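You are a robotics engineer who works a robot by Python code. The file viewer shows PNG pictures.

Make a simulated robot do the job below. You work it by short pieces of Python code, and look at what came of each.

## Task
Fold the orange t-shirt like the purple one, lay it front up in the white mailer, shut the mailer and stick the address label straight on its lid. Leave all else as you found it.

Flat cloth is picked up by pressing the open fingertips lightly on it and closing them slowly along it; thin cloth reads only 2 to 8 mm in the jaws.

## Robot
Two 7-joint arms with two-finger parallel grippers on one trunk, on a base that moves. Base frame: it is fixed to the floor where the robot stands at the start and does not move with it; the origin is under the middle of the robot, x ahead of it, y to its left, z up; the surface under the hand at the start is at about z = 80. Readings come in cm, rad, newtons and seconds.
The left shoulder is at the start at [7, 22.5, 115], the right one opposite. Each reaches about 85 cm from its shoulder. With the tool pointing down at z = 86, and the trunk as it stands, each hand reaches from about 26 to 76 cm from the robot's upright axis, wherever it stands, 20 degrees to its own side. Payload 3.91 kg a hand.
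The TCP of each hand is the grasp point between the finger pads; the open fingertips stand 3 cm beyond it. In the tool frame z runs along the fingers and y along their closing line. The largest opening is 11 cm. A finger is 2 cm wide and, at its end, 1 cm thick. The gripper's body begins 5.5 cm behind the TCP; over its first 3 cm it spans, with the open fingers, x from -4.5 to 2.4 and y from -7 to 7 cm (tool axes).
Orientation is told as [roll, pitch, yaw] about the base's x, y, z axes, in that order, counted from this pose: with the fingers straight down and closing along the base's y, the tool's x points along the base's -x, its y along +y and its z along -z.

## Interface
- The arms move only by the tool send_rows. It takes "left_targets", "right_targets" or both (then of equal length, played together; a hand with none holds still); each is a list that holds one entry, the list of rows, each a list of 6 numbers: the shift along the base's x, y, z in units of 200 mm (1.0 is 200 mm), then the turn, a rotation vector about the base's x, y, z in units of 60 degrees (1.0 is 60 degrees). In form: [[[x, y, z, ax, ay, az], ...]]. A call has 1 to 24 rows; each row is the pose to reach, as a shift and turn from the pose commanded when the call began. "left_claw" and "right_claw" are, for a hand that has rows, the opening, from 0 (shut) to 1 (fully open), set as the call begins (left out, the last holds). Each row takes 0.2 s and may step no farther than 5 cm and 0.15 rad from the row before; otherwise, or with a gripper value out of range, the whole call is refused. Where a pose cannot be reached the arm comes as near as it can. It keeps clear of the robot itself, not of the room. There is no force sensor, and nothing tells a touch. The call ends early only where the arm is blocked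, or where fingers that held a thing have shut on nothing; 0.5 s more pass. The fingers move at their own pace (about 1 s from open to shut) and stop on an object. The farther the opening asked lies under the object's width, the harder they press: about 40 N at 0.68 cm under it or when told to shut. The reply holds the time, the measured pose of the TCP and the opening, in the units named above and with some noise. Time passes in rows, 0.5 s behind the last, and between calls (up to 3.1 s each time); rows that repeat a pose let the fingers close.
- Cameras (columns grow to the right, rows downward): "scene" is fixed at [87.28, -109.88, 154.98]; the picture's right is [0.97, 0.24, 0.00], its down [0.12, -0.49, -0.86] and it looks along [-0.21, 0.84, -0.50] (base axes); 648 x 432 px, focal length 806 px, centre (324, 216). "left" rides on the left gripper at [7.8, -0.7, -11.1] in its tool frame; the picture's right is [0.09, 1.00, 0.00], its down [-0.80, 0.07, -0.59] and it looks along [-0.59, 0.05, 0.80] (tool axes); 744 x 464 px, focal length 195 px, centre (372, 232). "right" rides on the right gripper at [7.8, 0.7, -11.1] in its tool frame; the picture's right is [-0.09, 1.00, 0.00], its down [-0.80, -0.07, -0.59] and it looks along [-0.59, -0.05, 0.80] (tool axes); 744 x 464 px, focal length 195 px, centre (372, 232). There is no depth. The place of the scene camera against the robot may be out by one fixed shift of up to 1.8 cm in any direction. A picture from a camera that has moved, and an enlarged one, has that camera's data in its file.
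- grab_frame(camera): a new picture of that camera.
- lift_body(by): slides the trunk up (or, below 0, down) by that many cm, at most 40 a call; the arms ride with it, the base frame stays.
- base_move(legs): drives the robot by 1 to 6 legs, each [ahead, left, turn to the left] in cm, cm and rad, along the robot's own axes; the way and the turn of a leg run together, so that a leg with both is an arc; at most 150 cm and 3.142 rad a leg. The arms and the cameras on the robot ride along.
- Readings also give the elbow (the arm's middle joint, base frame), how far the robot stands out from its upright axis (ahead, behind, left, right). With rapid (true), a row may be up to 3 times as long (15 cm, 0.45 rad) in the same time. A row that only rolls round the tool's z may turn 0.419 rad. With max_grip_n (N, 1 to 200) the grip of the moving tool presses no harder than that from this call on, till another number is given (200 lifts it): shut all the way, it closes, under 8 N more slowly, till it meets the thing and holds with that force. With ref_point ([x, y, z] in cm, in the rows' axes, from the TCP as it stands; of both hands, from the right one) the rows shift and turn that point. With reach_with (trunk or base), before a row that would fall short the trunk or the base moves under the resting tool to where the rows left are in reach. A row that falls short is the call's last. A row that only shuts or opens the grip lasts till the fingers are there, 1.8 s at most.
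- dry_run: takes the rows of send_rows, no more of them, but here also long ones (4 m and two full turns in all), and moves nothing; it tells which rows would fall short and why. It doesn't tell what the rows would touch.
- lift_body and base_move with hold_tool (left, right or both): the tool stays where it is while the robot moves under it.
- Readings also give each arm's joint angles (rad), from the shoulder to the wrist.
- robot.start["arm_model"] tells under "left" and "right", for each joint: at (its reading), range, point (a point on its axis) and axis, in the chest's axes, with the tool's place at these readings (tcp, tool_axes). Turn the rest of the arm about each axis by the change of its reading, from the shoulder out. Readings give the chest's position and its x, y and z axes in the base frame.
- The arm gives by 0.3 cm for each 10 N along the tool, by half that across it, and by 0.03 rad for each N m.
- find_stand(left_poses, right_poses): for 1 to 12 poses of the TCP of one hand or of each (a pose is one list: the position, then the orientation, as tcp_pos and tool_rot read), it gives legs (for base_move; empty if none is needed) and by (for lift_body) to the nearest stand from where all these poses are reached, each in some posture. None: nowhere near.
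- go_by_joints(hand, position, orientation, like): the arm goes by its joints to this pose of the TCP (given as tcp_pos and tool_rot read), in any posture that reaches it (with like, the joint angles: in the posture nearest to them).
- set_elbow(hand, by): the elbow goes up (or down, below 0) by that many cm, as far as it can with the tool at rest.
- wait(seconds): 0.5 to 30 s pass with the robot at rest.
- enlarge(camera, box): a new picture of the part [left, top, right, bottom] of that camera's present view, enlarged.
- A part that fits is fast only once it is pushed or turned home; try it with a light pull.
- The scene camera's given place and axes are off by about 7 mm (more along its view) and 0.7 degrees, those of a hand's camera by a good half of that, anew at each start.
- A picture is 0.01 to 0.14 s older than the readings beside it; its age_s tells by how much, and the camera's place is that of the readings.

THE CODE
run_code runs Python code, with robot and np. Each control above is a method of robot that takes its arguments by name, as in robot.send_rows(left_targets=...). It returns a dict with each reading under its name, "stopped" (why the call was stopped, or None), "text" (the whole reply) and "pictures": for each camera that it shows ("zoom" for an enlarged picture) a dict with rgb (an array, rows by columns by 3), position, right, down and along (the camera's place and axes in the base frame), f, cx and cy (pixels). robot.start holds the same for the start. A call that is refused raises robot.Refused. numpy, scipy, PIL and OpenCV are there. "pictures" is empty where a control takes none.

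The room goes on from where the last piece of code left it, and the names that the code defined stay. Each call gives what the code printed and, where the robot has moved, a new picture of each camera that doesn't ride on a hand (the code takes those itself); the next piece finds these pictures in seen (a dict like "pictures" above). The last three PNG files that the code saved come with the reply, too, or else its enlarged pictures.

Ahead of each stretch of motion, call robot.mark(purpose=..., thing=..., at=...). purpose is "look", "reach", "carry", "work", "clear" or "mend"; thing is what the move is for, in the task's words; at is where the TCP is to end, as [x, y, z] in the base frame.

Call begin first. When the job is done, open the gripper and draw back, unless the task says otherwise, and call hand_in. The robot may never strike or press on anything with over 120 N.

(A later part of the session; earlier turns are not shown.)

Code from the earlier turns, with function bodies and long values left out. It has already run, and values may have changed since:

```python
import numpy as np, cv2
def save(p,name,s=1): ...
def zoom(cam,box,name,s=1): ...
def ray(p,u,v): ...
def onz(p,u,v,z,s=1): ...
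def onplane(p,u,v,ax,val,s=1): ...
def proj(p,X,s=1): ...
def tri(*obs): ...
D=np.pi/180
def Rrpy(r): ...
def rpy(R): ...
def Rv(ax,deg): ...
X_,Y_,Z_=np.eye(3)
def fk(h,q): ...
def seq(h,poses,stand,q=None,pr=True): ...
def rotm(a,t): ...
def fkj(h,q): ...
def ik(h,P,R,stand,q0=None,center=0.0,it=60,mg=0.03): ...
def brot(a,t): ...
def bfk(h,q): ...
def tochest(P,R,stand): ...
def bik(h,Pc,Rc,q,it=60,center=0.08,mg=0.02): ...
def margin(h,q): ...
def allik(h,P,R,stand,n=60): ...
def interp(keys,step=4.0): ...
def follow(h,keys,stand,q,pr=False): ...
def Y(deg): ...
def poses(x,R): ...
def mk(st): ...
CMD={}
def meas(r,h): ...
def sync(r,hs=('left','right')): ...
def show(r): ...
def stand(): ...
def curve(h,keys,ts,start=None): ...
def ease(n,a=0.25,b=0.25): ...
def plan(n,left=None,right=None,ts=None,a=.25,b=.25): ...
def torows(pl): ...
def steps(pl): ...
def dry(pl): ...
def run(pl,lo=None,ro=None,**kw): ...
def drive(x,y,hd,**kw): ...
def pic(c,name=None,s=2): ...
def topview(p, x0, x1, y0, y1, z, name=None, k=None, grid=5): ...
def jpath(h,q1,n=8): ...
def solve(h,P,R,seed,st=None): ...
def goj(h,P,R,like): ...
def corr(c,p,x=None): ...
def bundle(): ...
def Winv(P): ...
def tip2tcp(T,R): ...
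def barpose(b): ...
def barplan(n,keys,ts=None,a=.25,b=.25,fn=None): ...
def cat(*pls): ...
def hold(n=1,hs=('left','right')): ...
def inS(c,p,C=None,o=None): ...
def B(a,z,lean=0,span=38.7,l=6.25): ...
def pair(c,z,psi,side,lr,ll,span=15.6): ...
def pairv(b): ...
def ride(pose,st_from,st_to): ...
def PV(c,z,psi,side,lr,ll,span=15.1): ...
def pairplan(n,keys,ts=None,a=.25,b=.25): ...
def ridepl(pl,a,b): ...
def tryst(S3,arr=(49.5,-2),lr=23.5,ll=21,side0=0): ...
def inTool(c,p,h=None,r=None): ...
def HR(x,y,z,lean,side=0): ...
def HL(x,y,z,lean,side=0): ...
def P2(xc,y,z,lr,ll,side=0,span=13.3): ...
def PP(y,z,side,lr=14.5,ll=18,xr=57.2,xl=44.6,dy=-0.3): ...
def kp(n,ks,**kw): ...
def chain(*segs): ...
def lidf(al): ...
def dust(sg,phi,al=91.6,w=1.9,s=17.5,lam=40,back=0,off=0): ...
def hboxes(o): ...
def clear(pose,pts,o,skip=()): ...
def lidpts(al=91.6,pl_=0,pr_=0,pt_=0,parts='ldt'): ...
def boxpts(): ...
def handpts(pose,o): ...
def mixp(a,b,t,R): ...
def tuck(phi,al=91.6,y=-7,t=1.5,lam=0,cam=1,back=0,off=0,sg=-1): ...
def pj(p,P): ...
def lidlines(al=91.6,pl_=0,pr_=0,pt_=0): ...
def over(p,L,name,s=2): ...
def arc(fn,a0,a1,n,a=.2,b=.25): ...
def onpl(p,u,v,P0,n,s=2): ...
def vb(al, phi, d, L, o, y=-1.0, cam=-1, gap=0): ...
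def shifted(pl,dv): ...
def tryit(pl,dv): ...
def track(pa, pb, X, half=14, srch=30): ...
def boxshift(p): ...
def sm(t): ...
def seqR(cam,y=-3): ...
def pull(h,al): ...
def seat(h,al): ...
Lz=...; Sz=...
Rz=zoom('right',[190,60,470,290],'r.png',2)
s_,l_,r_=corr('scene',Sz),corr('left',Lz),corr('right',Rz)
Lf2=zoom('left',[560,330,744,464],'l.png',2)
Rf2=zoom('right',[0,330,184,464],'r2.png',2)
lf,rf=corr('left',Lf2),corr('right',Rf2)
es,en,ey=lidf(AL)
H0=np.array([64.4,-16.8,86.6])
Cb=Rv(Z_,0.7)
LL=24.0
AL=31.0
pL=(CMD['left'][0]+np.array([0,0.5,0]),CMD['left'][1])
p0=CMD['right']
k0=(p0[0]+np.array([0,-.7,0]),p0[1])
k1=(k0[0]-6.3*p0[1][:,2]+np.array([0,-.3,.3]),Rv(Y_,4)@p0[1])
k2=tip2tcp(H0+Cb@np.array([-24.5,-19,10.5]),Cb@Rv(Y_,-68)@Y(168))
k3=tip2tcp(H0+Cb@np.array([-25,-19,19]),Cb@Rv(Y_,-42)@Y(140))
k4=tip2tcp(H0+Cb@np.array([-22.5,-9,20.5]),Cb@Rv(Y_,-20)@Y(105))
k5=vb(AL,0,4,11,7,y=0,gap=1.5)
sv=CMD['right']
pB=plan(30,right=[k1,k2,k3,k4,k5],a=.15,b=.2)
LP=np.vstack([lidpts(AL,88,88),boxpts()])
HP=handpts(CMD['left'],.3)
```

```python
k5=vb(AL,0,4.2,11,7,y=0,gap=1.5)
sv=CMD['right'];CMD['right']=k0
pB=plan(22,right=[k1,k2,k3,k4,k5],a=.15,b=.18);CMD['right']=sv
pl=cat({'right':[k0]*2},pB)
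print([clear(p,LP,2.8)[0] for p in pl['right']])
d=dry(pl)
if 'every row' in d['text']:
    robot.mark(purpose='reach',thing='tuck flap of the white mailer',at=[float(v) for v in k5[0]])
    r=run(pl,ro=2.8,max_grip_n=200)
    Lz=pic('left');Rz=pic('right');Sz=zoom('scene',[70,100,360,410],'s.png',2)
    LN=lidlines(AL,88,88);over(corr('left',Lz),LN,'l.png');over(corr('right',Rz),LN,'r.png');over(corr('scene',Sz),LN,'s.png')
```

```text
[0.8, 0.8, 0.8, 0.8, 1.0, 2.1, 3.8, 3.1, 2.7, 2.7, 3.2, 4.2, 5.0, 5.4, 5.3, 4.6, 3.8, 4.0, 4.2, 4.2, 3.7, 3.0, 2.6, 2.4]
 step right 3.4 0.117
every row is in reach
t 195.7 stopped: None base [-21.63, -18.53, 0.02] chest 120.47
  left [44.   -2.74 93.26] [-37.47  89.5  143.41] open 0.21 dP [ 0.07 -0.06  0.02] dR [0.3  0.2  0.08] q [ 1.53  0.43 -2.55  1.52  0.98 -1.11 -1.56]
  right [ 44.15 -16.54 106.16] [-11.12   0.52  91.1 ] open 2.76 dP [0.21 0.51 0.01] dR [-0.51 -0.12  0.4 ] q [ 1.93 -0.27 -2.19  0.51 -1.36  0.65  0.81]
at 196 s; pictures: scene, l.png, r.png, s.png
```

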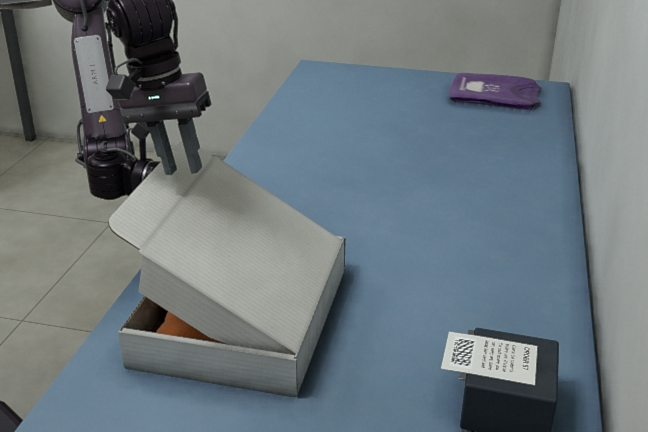

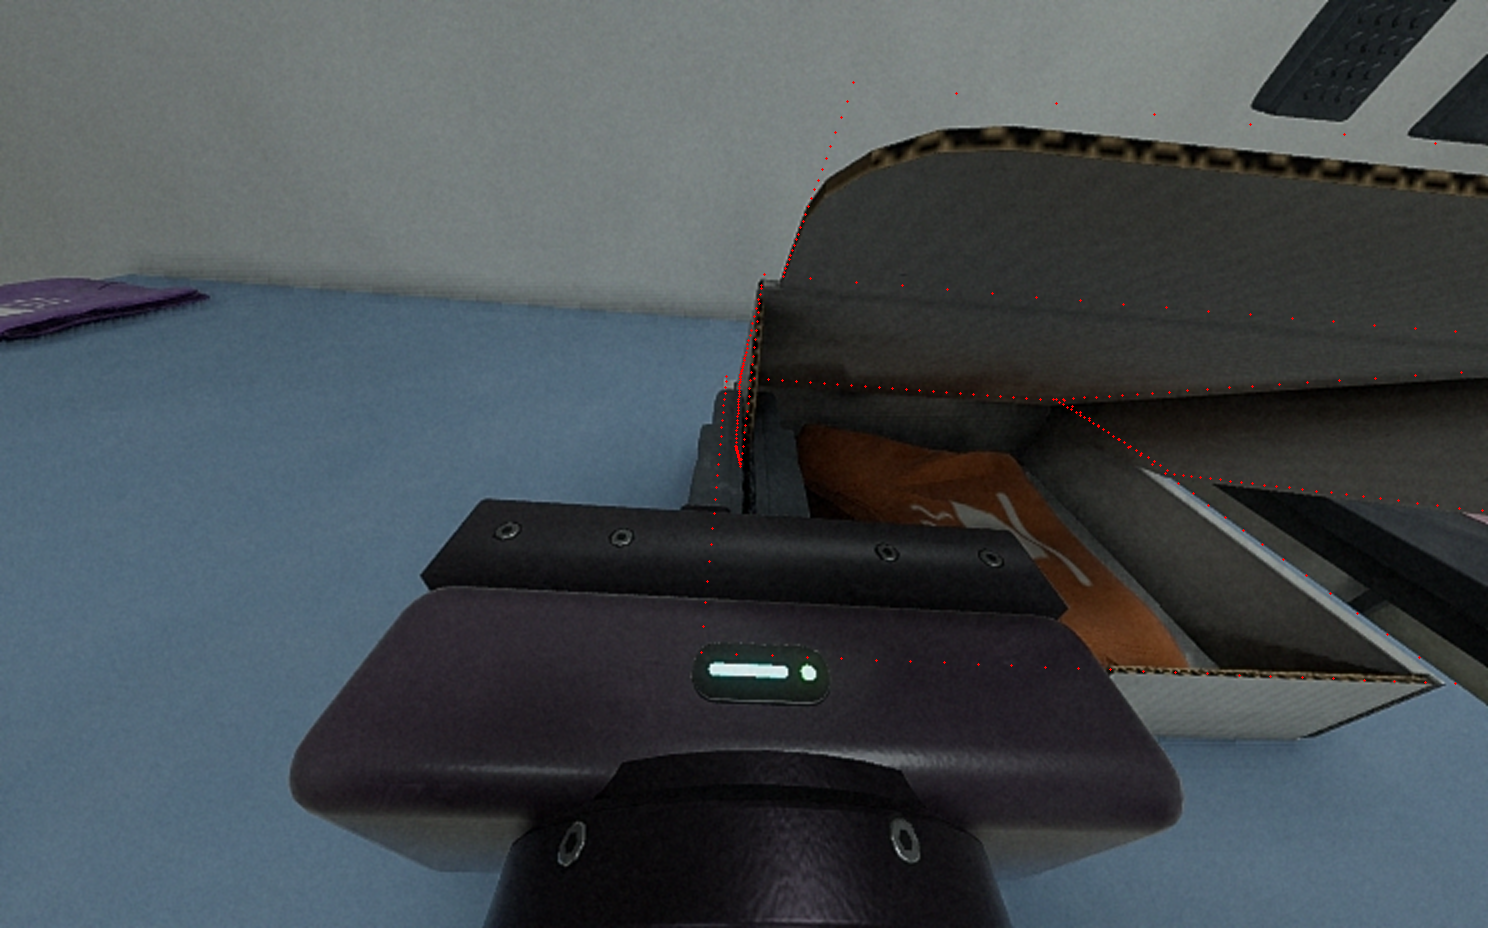

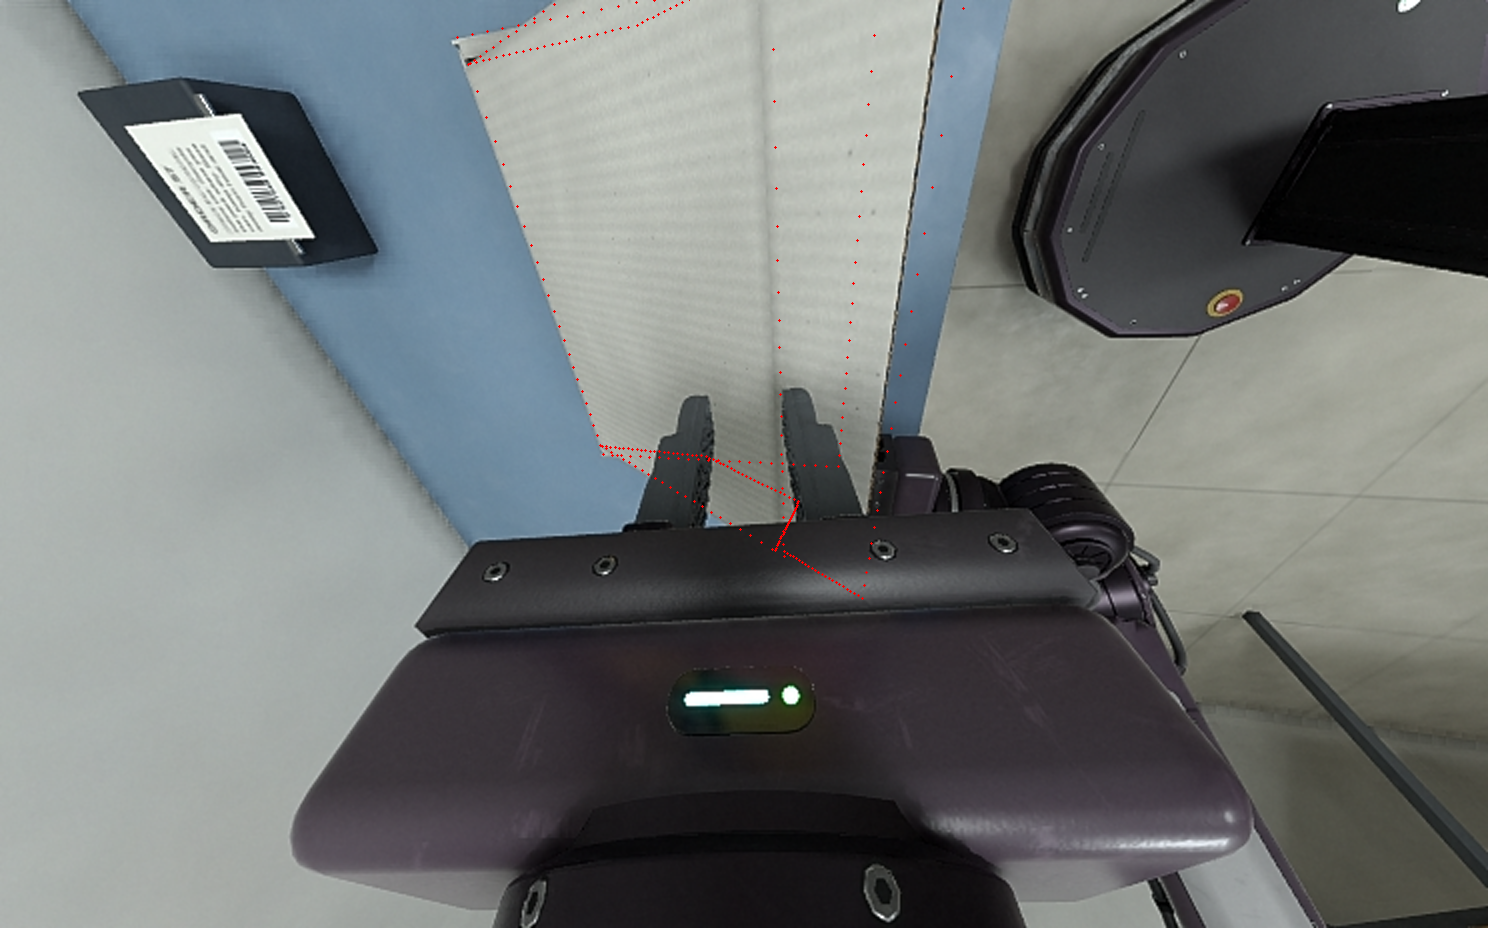

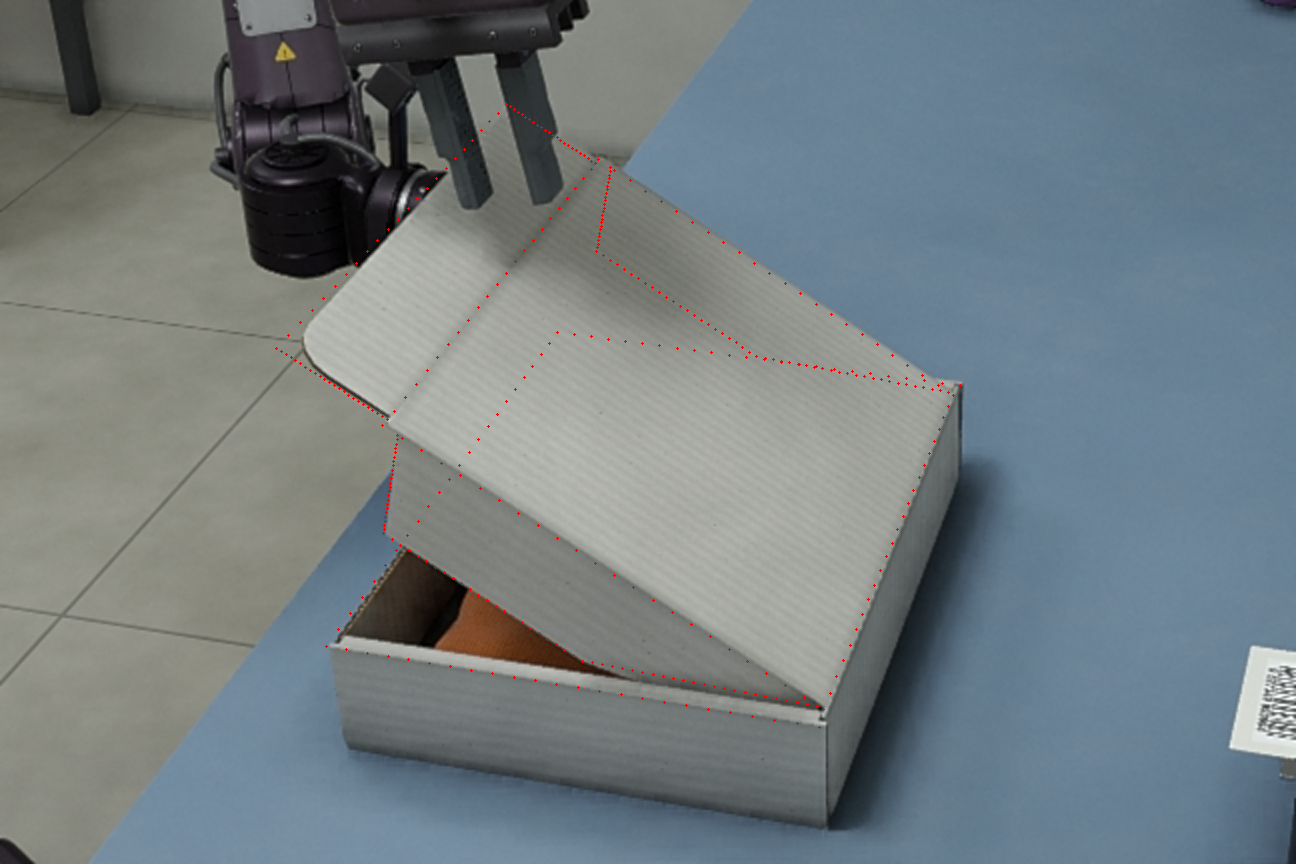

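```python
sync(r,('right',))
H0=np.array([64.6,-16.8,86.6]);Cb=Rv(Z_,0.9);eyb=Cb@Y_
def f1(pose,o):
    T=pose[0]+3*pose[1][:,2];n=pose[1][:,1]*np.sign(pose[1][:,1]@(Cb@X_))
    return T+n*o/2,T+n*(o/2+1)
O=5.2
es,en,ey=lidf(AL)
for L in (12,14,16,18,20):
    a,b=f1(vb(AL,106,4,L,O,y=0),O);print(L,'gap to lid',round(-(a-H0)@en-.15,2),'s',round((a-H0)@es,1))
Lend=17
def foldp(p): return vb(AL,p,4.0,11+(Lend-11)*sm(p/106),O,y=0)
keys=[foldp(p) for p in (-8,15,40,65,88,106)]
pl=cat(hold(1,['right']),plan(16,right=keys,a=.2,b=.3))
print([round(float(-(f1(p,O)[0]-H0)@en-.15),1) for p in pl['right']])
print([clear(p,handpts(CMD['left'],.3),O)[0] for p in pl['right'][::3]])
d=dry(pl)
```

```text
12 gap to lid -0.49 s 19.2
14 gap to lid -0.36 s 19.4
16 gap to lid -0.23 s 19.5
18 gap to lid -0.11 s 19.6
20 gap to lid 0.0 s 19.8
[5.6, 5.5, 5.0, 4.4, 3.7, 3.0, 2.3, 1.7, 1.1, 0.6, 0.2, -0.1, -0.3, -0.3, -0.3, -0.2, -0.2]
[9.4, 9.0, 7.7, 6.8, 6.7, 6.7]
 step right 0.74 0.016
every row is in reach
at 196 s; pictures: scene
```

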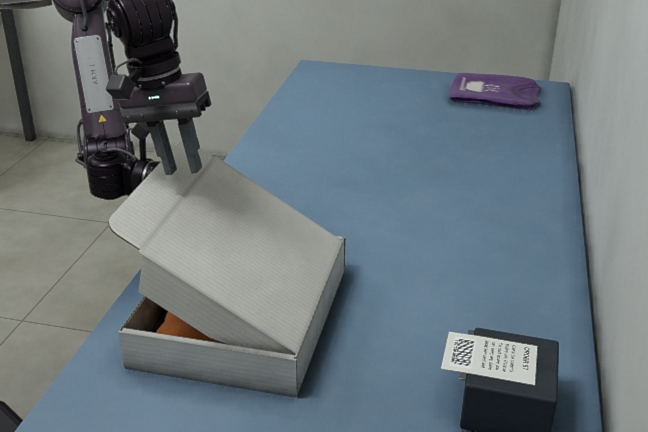

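```python
keys=[vb(AL,p,4.0,L,O,y=0) for p,L in ((-8,11.5),(15,13.5),(40,17),(65,20.5),(88,21.5),(106,19.5))]
pl=cat(hold(1,['right']),plan(16,right=keys,a=.2,b=.3))
print([round(float(-(f1(p,O)[0]-H0)@en-.15),1) for p in pl['right']])
d=dry(pl)
if 'every row' in d['text']:
    robot.mark(purpose='work',thing='tuck flap of the white mailer',at=[float(v) for v in keys[-1][0]])
    r=run(pl,ro=O)
    Lz=pic('left');Rz=pic('right');Sz=zoom('scene',[70,130,360,410],'s.png',2)
    LN=lidlines(AL,88,88,106);over(corr('left',Lz),LN,'l.png');over(corr('right',Rz),LN,'r.png');over(corr('scene',Sz),LN,'s.png')
```

```text
[5.6, 5.5, 5.0, 4.4, 3.7, 3.0, 2.4, 1.8, 1.3, 0.8, 0.4, 0.2, 0.0, -0.1, -0.1, -0.0, -0.0]
 step right 0.77 0.026
every row is in reach
t 200.1 stopped: None base [-21.63, -18.53, 0.02] chest 120.47
  left [44.12 -2.66 93.14] [-104.51   89.21   77.01] open 0.21 dP [ 0.19  0.02 -0.1 ] dR [ 0.77 -0.38  0.71] q [ 1.52  0.41 -2.56  1.5   0.99 -1.12 -1.57]
  right [ 43.85 -17.23  99.27] [-19.48  -0.57  90.81] open 5.21 dP [-0.45 -0.11  0.44] dR [ 0.57  0.03 -0.09] q [ 1.89 -0.01 -2.06  1.   -1.13  0.23  1.09]
at 200 s; pictures: scene, l.png, r.png, s.png
```

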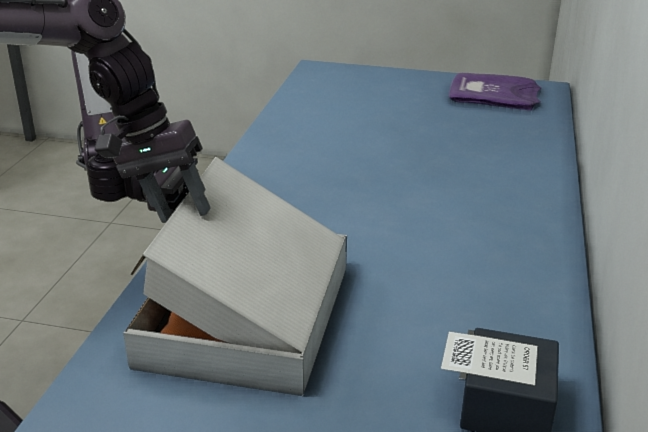

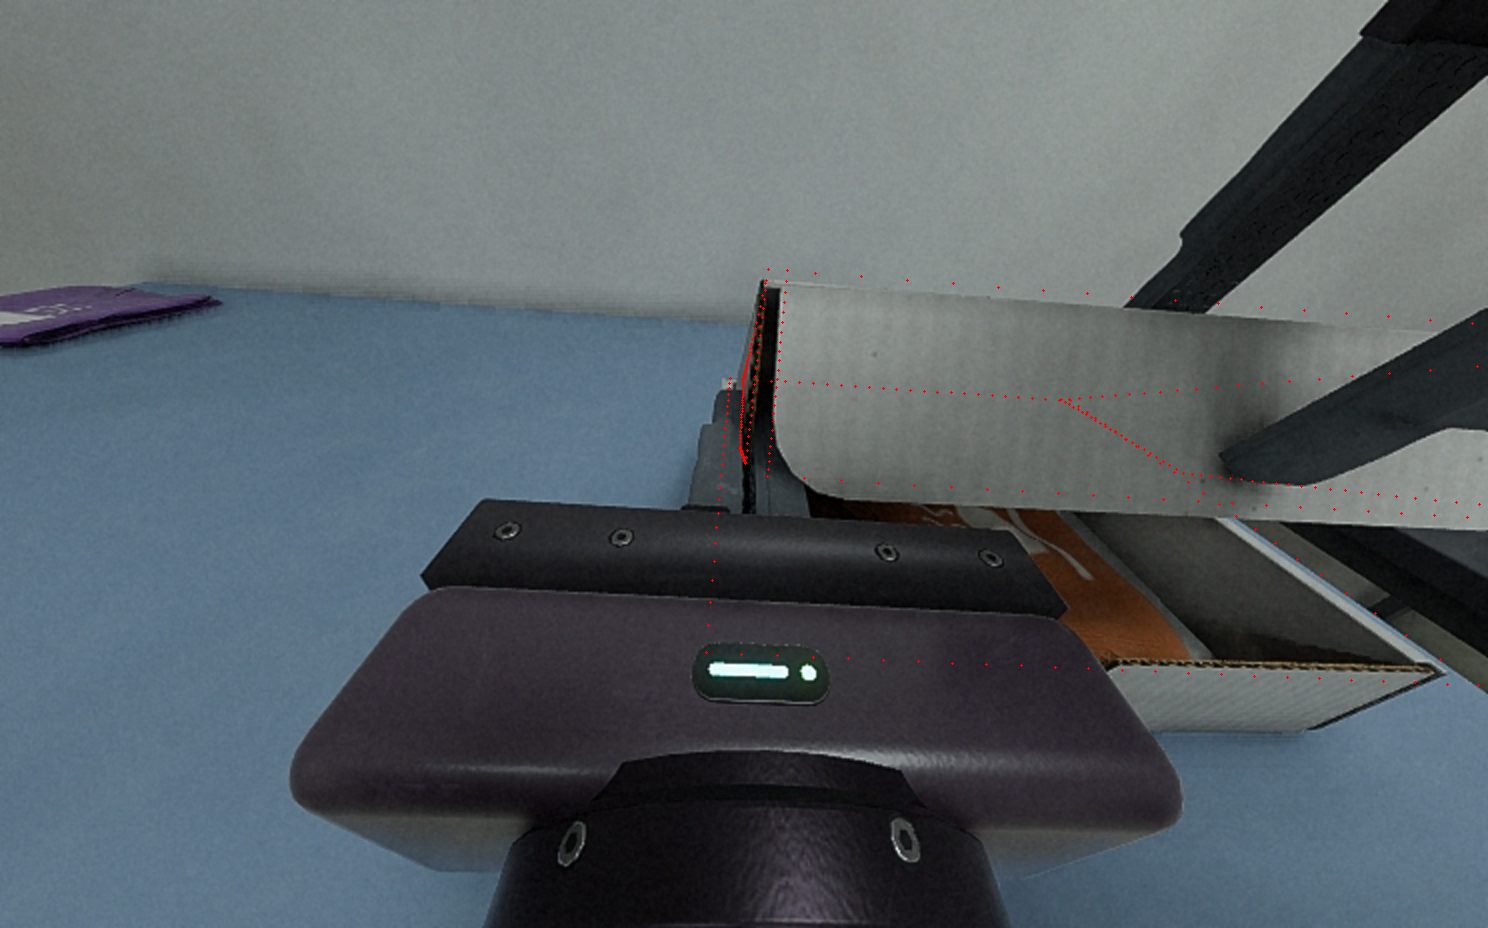

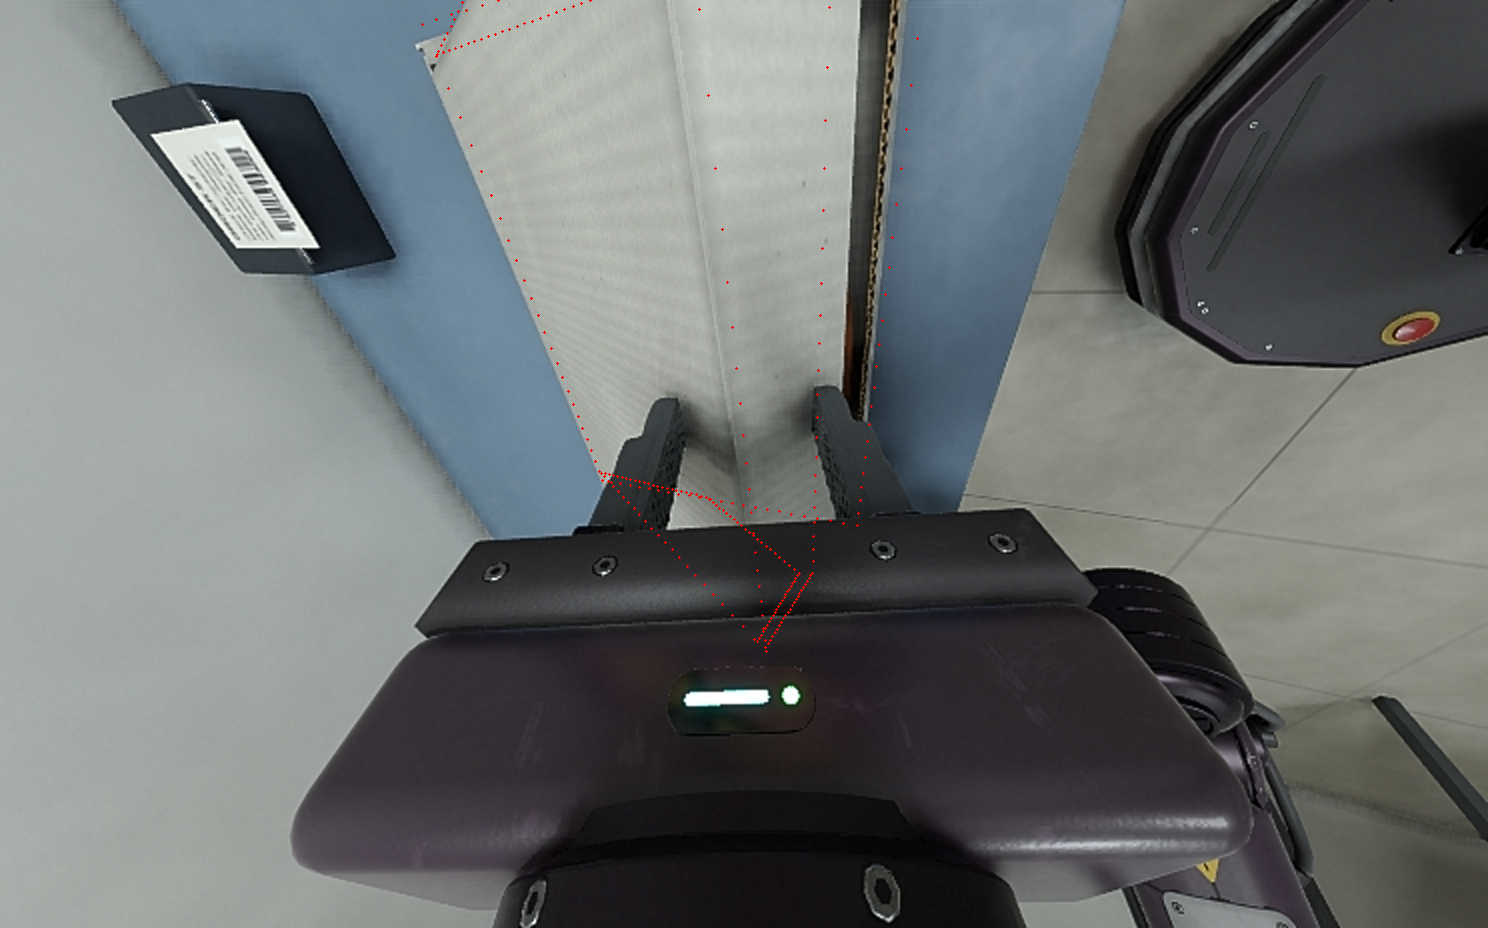

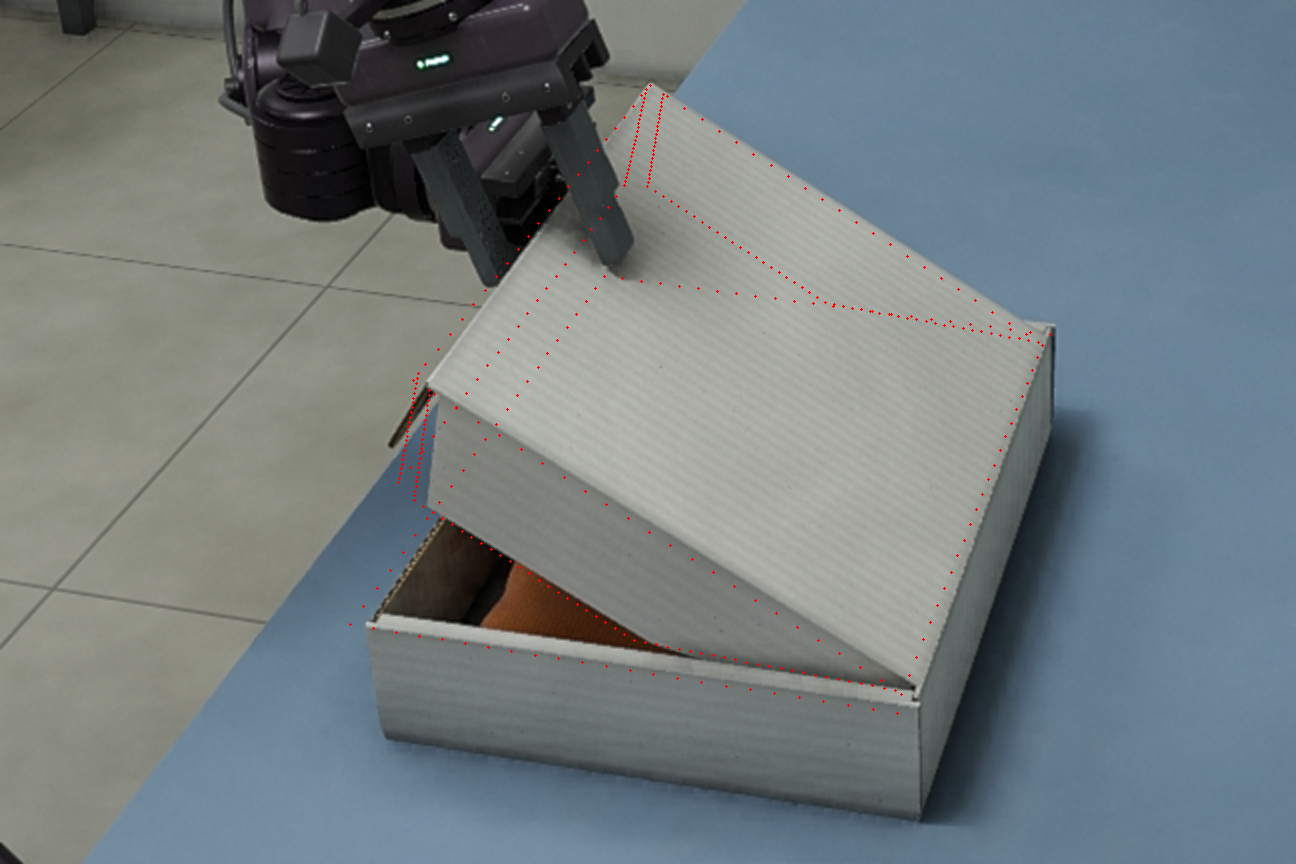

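```python
from scipy.optimize import least_squares
def mdl(x):
    hx,hy,yaw,al,ph=x[:5];C=Rv(Z_,yaw);H=np.array([hx,hy,86.6]);a=al*D;f=ph*D
    es=C@np.array([-np.cos(a),0,np.sin(a)]);en=C@np.array([-np.sin(a),0,-np.cos(a)]);ey=C@Y_;et=es*np.cos(f)+en*np.sin(f);no=es*np.sin(f)-en*np.cos(f)
    c=H+LL*es;B=lambda v:H+C@np.array(v)
    return {'lidL':c+14.25*ey,'lidR':c-14.25*ey,'BL':B((.12,15.42,-.05)),'BR':B((.12,-15.42,-.05)),'FL':B((-24.4,15.42,-.08)),'FR':B((-24.4,-15.42,-.08)),
      'FRb':B((-24.4,-15.42,-6.5)),'BRb':B((.12,-15.42,-6.55)),
      'crease':(c+.12*(no-en)/np.linalg.norm(no-en),ey),'tip':(c+5.65*et+.15*no,ey),'fw':(B((-24.4,0,-.1)),ey),'fwi':(B((-24.12,0,-.1)),ey)}
def fitlid(obs,x0,pr=True):
    def res(x):
        M=mdl(x);o=[]
        for p,nm,u,v,w in obs:
            O_,d=ray(p,u/2,v/2);m=M[nm]
            if isinstance(m,tuple):
                n=np.cross(d,m[1]);n/=np.linalg.norm(n);o.append(w*(m[0]-O_)@n)
            else:
                e=(m-O_)-d*((m-O_)@d);o+=list(w*e)
        return np.r_[o,1e-3*(x-np.array(x0))]
    s=least_squares(res,x0)
    if pr:print('fit',s.x.round(2),'res',s.fun[:-5].round(2))
    return s.x
s_,l_,r_=corr('scene',Sz),corr('left',Lz),corr('right',Rz)
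obs=[(s_,'lidR',429,384,1),(s_,'lidL',650,83,1),(s_,'BR',921,703,1),(s_,'BL',1055,325,1),(s_,'FR',367,622,1),(l_,'lidL',764,283,1),(l_,'FR',1444,674,1),(l_,'tip',900,501,1),(l_,'tip',1450,529,1),(r_,'BR',416,45,1),(r_,'crease',670,10,1),(r_,'crease',720,340,1),(r_,'tip',858,5,1),(r_,'tip',843,380,1)]
X=fitlid(obs,[64.8,-16.8,2,30.5,88])
def setbox(X):
    global H0,Cb,eyb
    H0=np.array([X[0],X[1],86.6]);Cb=Rv(Z_,X[2]);eyb=Cb@Y_
def vstate(X,pose,o):
    es,en,ey=lidf(X[3]);f=X[4]*D;et=es*np.cos(f)+en*np.sin(f);no=es*np.sin(f)-en*np.cos(f)
    T=pose[0]+3*pose[1][:,2];n=pose[1][:,1]*np.sign(pose[1][:,1]@X_);a=T+n*o/2-H0;b=T-n*o/2-H0-LL*es
    print('rear finger gap',round(-a@en-.15,2),'s',round(a@es,1),'| front finger gap',round(b@no-.15,2),'d',round(b@et,2),'y',round(a@ey,2))
setbox(X);vstate(X,meas(r,'right'),O);vstate(X,CMD['right'],O)
```

```text
fit [ 64.98 -16.01   2.31  30.33  90.  ] res [ 0.04  0.01 -0.01  0.05 -0.07 -0.17 -0.02 -0.06 -0.06 -0.06 -0.07 -0.09
  0.06 -0.08 -0.13  0.02  0.22  0.07  0.15 -0.08  0.25  0.1   0.27 -0.1
  0.12 -0.15 -0.17 -0.16 -0.06 -0.03]
rear finger gap 0.15 s 20.7 | front finger gap -0.1 d 3.67 y -0.44
rear finger gap 0.0 s 20.1 | front finger gap -0.71 d 3.82 y -0.36
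at 200 s; pictures: none, as the robot has not moved
```

```python
mR=meas(r,'right');mL=meas(r,'left')
pR=(mR[0]+np.array([0.1,0,-.15]),CMD['right'][1])
zl=CMD['left'][1][:,2]
l0=(mL[0]+np.array([0,.35,-.1]),CMD['left'][1]);l1=(l0[0]+np.array([-1.2,0.1,-.8]),l0[1]);l2=(l0[0]+np.array([-6.5,.4,-.9]),l0[1]);l3=(l0[0]+np.array([-9,3.5,-.5]),l0[1])
sv=CMD['left'];CMD['left']=l0;pb=plan(9,left=[l1,l2,l3],a=.3,b=.3);CMD['left']=sv
pl={'left':[l0]*3+pb['left'],'right':[pR]*12}
LP=np.vstack([lidpts(30.3,88,88,90,parts='ld'),boxpts()]);print([clear(p,LP,1.3) for p in pl['left']])
d=dry(pl)
if 'every row' in d['text']:
    robot.mark(purpose='clear',thing='left side flap of the white mailer',at=[float(v) for v in l3[0]])
    r=run(pl,lo=1.3,max_grip_n=200)
    Lz=pic('left');Rz=pic('right');Sz=zoom('scene',[70,130,360,410],'s.png',2)
    LN=lidlines(X[3],88,88,X[4]);over(corr('left',Lz),LN,'l.png');over(corr('right',Rz),LN,'r.png');over(corr('scene',Sz),LN,'s.png')
```

```text
[(0.5, 'fin+'), (0.5, 'fin+'), (0.5, 'fin+'), (0.4, 'fin+'), (0.4, 'tip+'), (0.3, 'tip+'), (0.5, 'tip+'), (2.0, 'tip+'), (3.2, 'tip+'), (4.2, 'tip+'), (5.0, 'tip+'), (5.4, 'tip+')]
 step left 1.65 0.0
 step right 0.47 0.0
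every row is in reach
t 203.5 stopped: None base [-21.63, -18.53, 0.02] chest 120.35
  left [35.12  0.99 92.61] [-20.68  89.67 160.31] open 1.33 dP [ 0.   -0.2   0.07] dR [0.12 0.11 0.2 ] q [ 1.24  0.7  -2.31  1.76  1.44 -0.84 -2.22]
  right [ 43.69 -17.37  99.02] [-19.48  -0.4   90.81] open 5.18 dP [-0.26 -0.14 -0.1 ] dR [ 0.4   0.03 -0.09] q [ 1.89 -0.01 -2.06  1.02 -1.13  0.23  1.09]
at 204 s; pictures: scene, l.png, r.png, s.png
```

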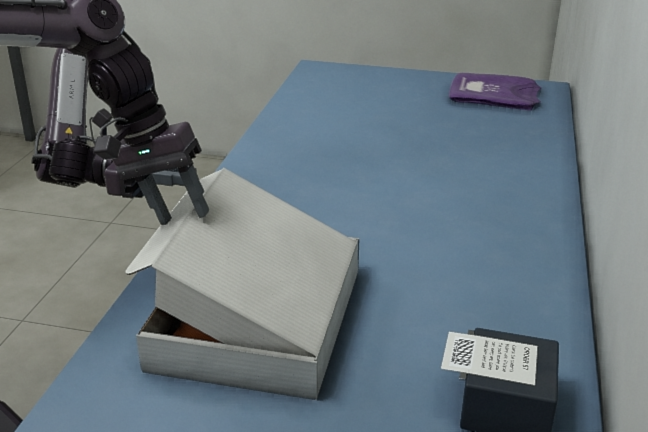

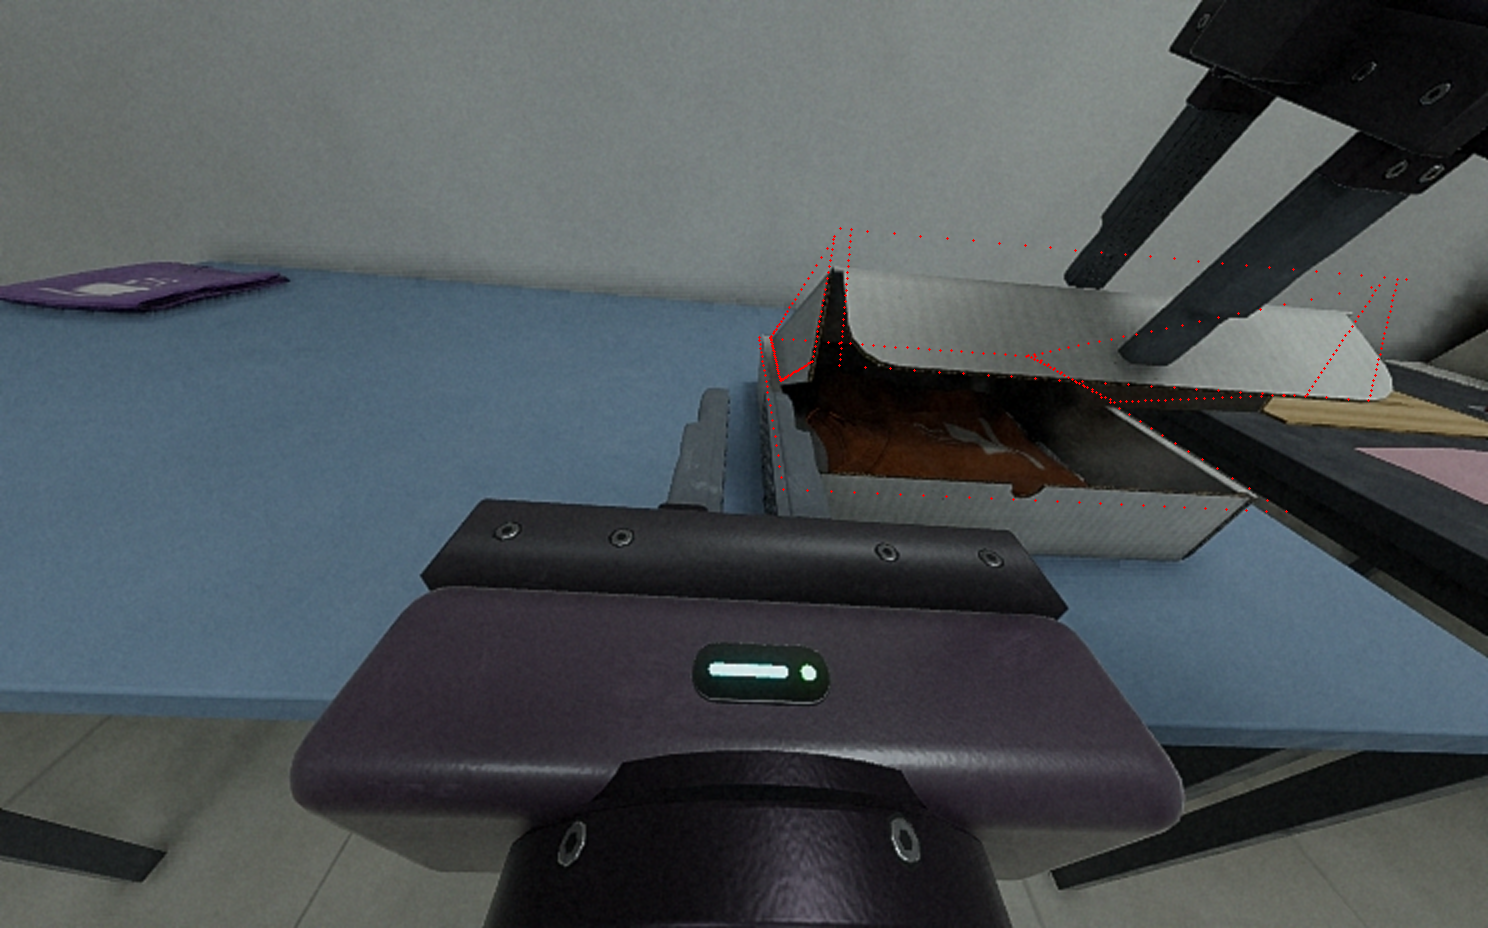

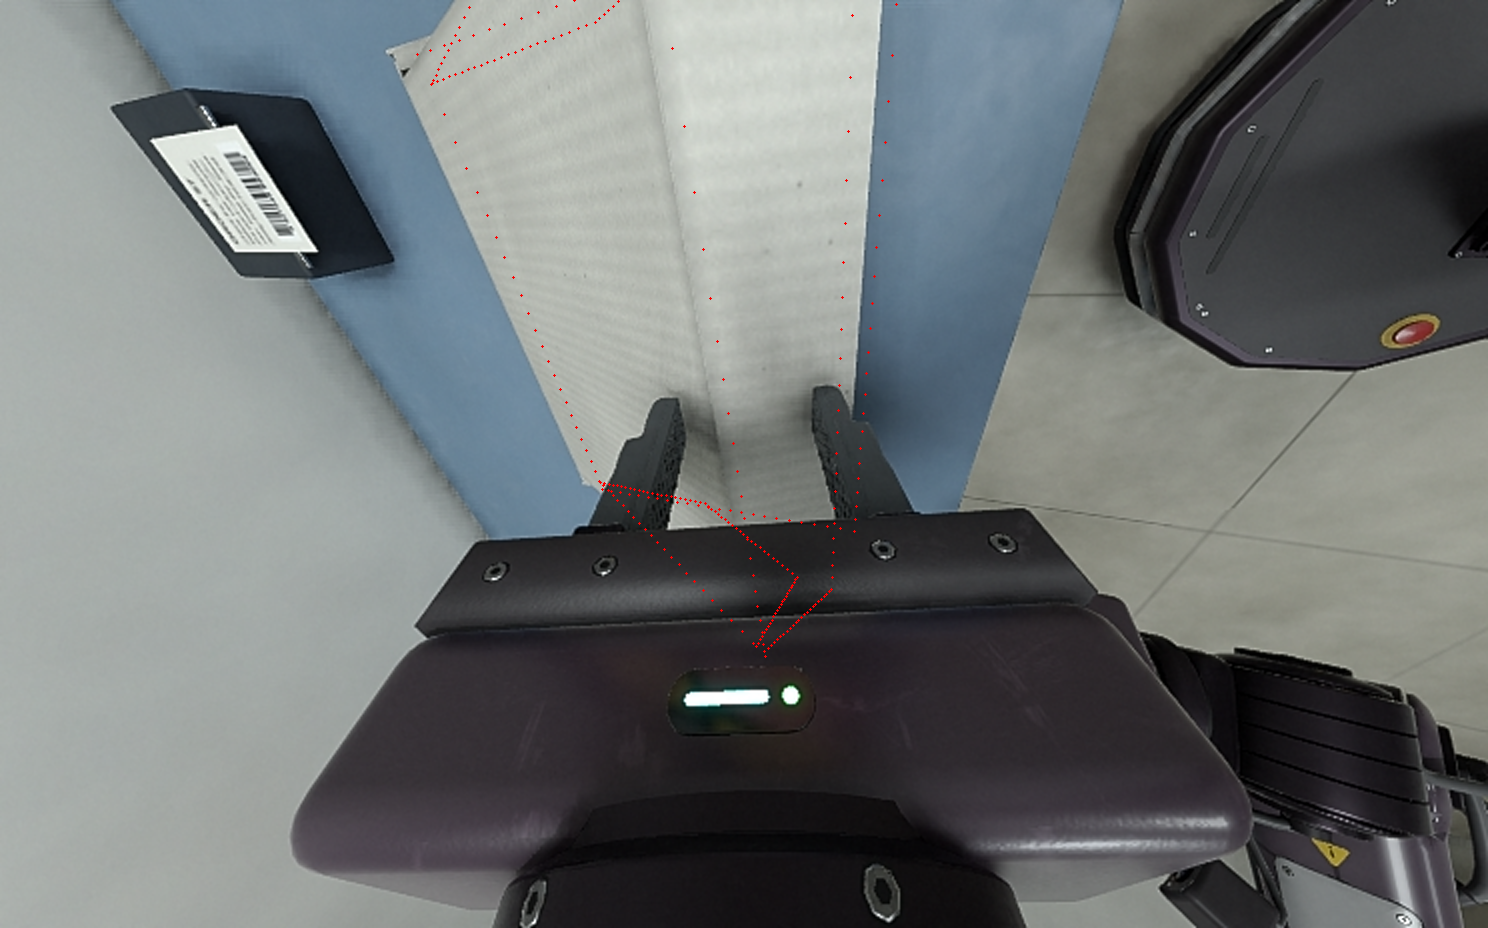

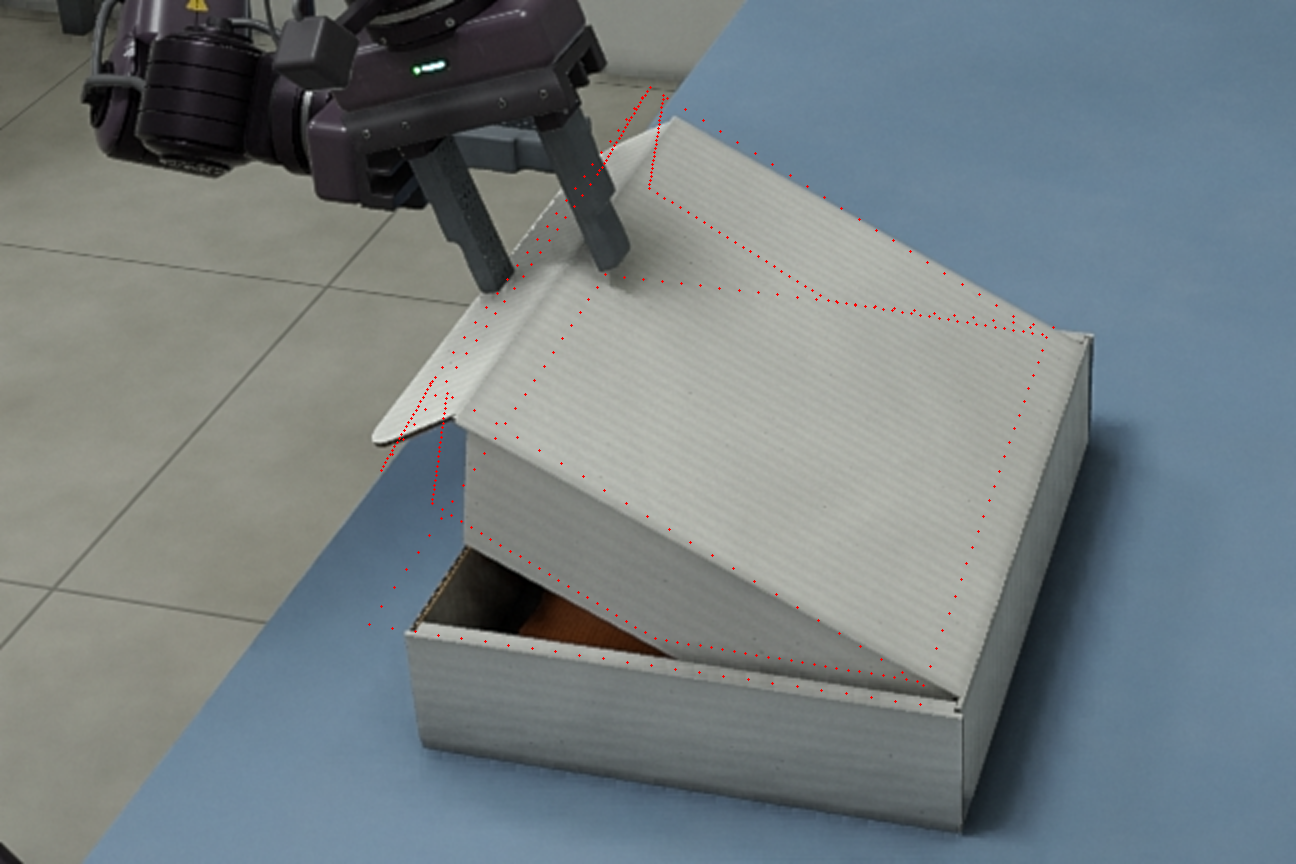

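```python
s_,l_,r_=corr('scene',Sz),corr('left',Lz),corr('right',Rz)
obs=[(s_,'lidR',454,417,1),(s_,'lidL',673,118,1),(s_,'BR',962,714,1),(s_,'BL',1093,334,1),(s_,'FR',406,633,1),(s_,'FRb',424,747,1),(s_,'BRb',962,834,1),(l_,'lidL',833,268,1),(l_,'FR',1256,495,1),(l_,'tip',900,366,1),(l_,'tip',1350,399,1),(r_,'BR',387,50,1),(r_,'crease',644,10,1),(r_,'crease',705,340,1),(r_,'tip',882,5,1),(r_,'tip',856,380,1)]
X=fitlid(obs,[67,-16.5,2,27,55]);setbox(X);vstate(X,meas(r,'right'),O)
```

```text
fit [ 66.95 -16.26   1.95  26.03  60.82] res [ 0.08 -0.09 -0.18  0.04 -0.   -0.04  0.02 -0.06 -0.07 -0.08 -0.04 -0.03
  0.03 -0.01 -0.04 -0.06 -0.07 -0.04 -0.02 -0.02 -0.01  0.06  0.17  0.18
  0.07 -0.02  0.14  0.02  0.09 -0.07  0.14 -0.12 -0.21 -0.07  0.06  0.07]
rear finger gap 0.54 s 22.4 | front finger gap 0.17 d 3.63 y -0.38
at 204 s; pictures: none, as the robot has not moved
```

```python
def BS(xw,y=-15.5,zt=84.2,lean=10,yaw=1.0,gap=0):
    R=Rv(Z_,yaw)@Rv(Y_,-lean)@Y(180);z=R[:,2];xx=R[:,0]
    P=np.array([xw+gap,y,86.7])+1.0*xx
    return tip2tcp(P+z*(zt-86.7)/z[2],R)
rideL=tip2tcp((40,9,103),Rv(Y_,-28)@Y(178))
mid=tip2tcp((39.5,7,96.5),Rv(Y_,-62)@Y(179))
pl=plan(12,left=[mid,rideL],a=.25,b=.25)
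LP=np.vstack([lidpts(X[3],88,88,X[4]),boxpts()]);HP=handpts(CMD['right'],O)
print([(clear(p,LP,5)[0],clear(p,HP,5)[0]) for p in pl['left']]);d=dry(pl)
H0s=H0.copy();Cbs=Cb.copy()
for dx in (16,20,24,28):
  for lean in (8,18):
    H0=np.array([64.4,-16.4,86.6]);Cb=Rv(Z_,1)
    Rk=[CMD['right']]*6+[vb(20,104,3.7,28,O,y=-.8),vb(10.5,104,3.7,37,O,y=-.8)]
    H0=H0s;Cb=Cbs
    sh=np.array([dx,0,0.])
    Lk=[mid,rideL,(rideL[0]+sh,rideL[1]),tip2tcp((68,-6,97),Rv(Y_,-20)@Y(180)),BS(67.1,zt=89,lean=lean,gap=1),BS(67.1,lean=lean,gap=.3),BS(64.55,lean=lean),BS(64.55,lean=lean)]
    Ls=[Lk[0],Lk[1]]+[(p[0]-sh,p[1]) for p in Lk[2:]];Rs=Rk[:2]+[(p[0]-sh,p[1]) for p in Rk[2:]]
    print(dx,lean,robot.dry_run(**torows({'left':Ls,'right':Rs}))['text'][:400])
```

```text
[(2.4, 12.8), (3.2, 13.0), (4.5, 13.1), (5.8, 13.1), (6.8, 13.2), (7.7, 13.1), (8.5, 13.1), (9.2, 13.2), (9.8, 13.4), (10.5, 13.6), (11.0, 13.8), (11.2, 13.8)]
 step left 1.91 0.11
every row is in reach
16 8 left hand would fall short: row 5, 6, 7, 8 (row 5: joint 3 at its end (1 is at the shoulder); short by 8.1 cm and 0.14 rad; the last pose is in reach with the trunk moved by -20.0 cm; with reach_with the robot looks for a place from which the rows are in reach)
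16 18 left hand would fall short: row 5, 6 (row 5: joint 3 at its end (1 is at the shoulder); short by 3.1 cm and 0.017 rad; the last pose is in reach with the trunk moved by -20.0 cm; with reach_with the robot looks for a place from which the rows are in reach)
20 8 left hand would fall short: row 5, 6 (row 5: joint 3 at its end (1 is at the shoulder); short by 2.8 cm and 0.052 rad; the last pose is in reach with the trunk moved by -35.0 cm; with reach_with the robot looks for a place from which the rows are in reach)
20 18 every row is in reach
24 8 every row is in reach
24 18 every row is in reach
28 8 every row is in reach
28 18 every row is in reach
at 204 s; pictures: scene
```

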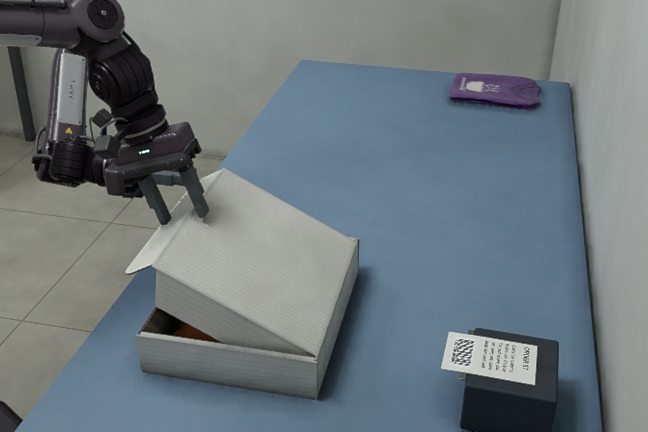

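```python
pl=plan(12,left=[mid,rideL],a=.25,b=.25)
robot.mark(purpose='reach',thing='back of the white mailer',at=[float(v) for v in BS(67.1,lean=8,gap=.3)[0]])
r=run(pl,lo=9.5)
keep=meas(r,'right')
if not r['stopped']:
    r=drive(3.5,-19,1.2,hold_tool='right');print((CMD['right'][0]-keep[0]).round(2))
    Lz=pic('left');Rz=pic('right');Sz=zoom('scene',[70,130,400,410],'s.png',2)
    LN=lidlines(X[3],88,88,X[4]);over(corr('left',Lz),LN,'l.png');over(corr('right',Rz),LN,'r.png');over(corr('scene',Sz),LN,'s.png')
```

```text
t 206.4 stopped: None base [-21.63, -18.53, 0.02] chest 120.49
  left [ 38.5    8.81 105.7 ] [ -1.38  28.19 177.39] open 9.55 dP [-0.09 -0.19  0.05] dR [ 0.27 -0.22 -0.2 ] q [ 1.86  0.9  -1.67  1.65 -1.31 -0.15 -0.89]
  right [ 43.71 -17.37  99.03] [-19.48  -0.4   90.7 ] open 5.18 dP [-0.24 -0.14 -0.09] dR [ 0.4   0.03 -0.2 ] q [ 1.89 -0.01 -2.06  1.02 -1.13  0.22  1.1 ]
t 212.1 stopped: None base [3.99, -18.91, 0.02] chest 120.54
  left [ 64.11   8.21 105.72] [ -1.49  28.3  177.39] open 9.55 dP [0. 0. 0.] dR [0. 0. 0.] q [ 1.86  0.9  -1.67  1.65 -1.31 -0.15 -0.89]
  right [ 44.1  -17.5   99.04] [-19.48  -0.4   90.7 ] open 5.18 dP [0. 0. 0.] dR [0. 0. 0.] q [ 1.99  0.21 -1.8   2.06 -1.34 -0.04  1.85]
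[ 0.39 -0.13  0.01]
at 212 s; pictures: scene, l.png, r.png, s.png
```

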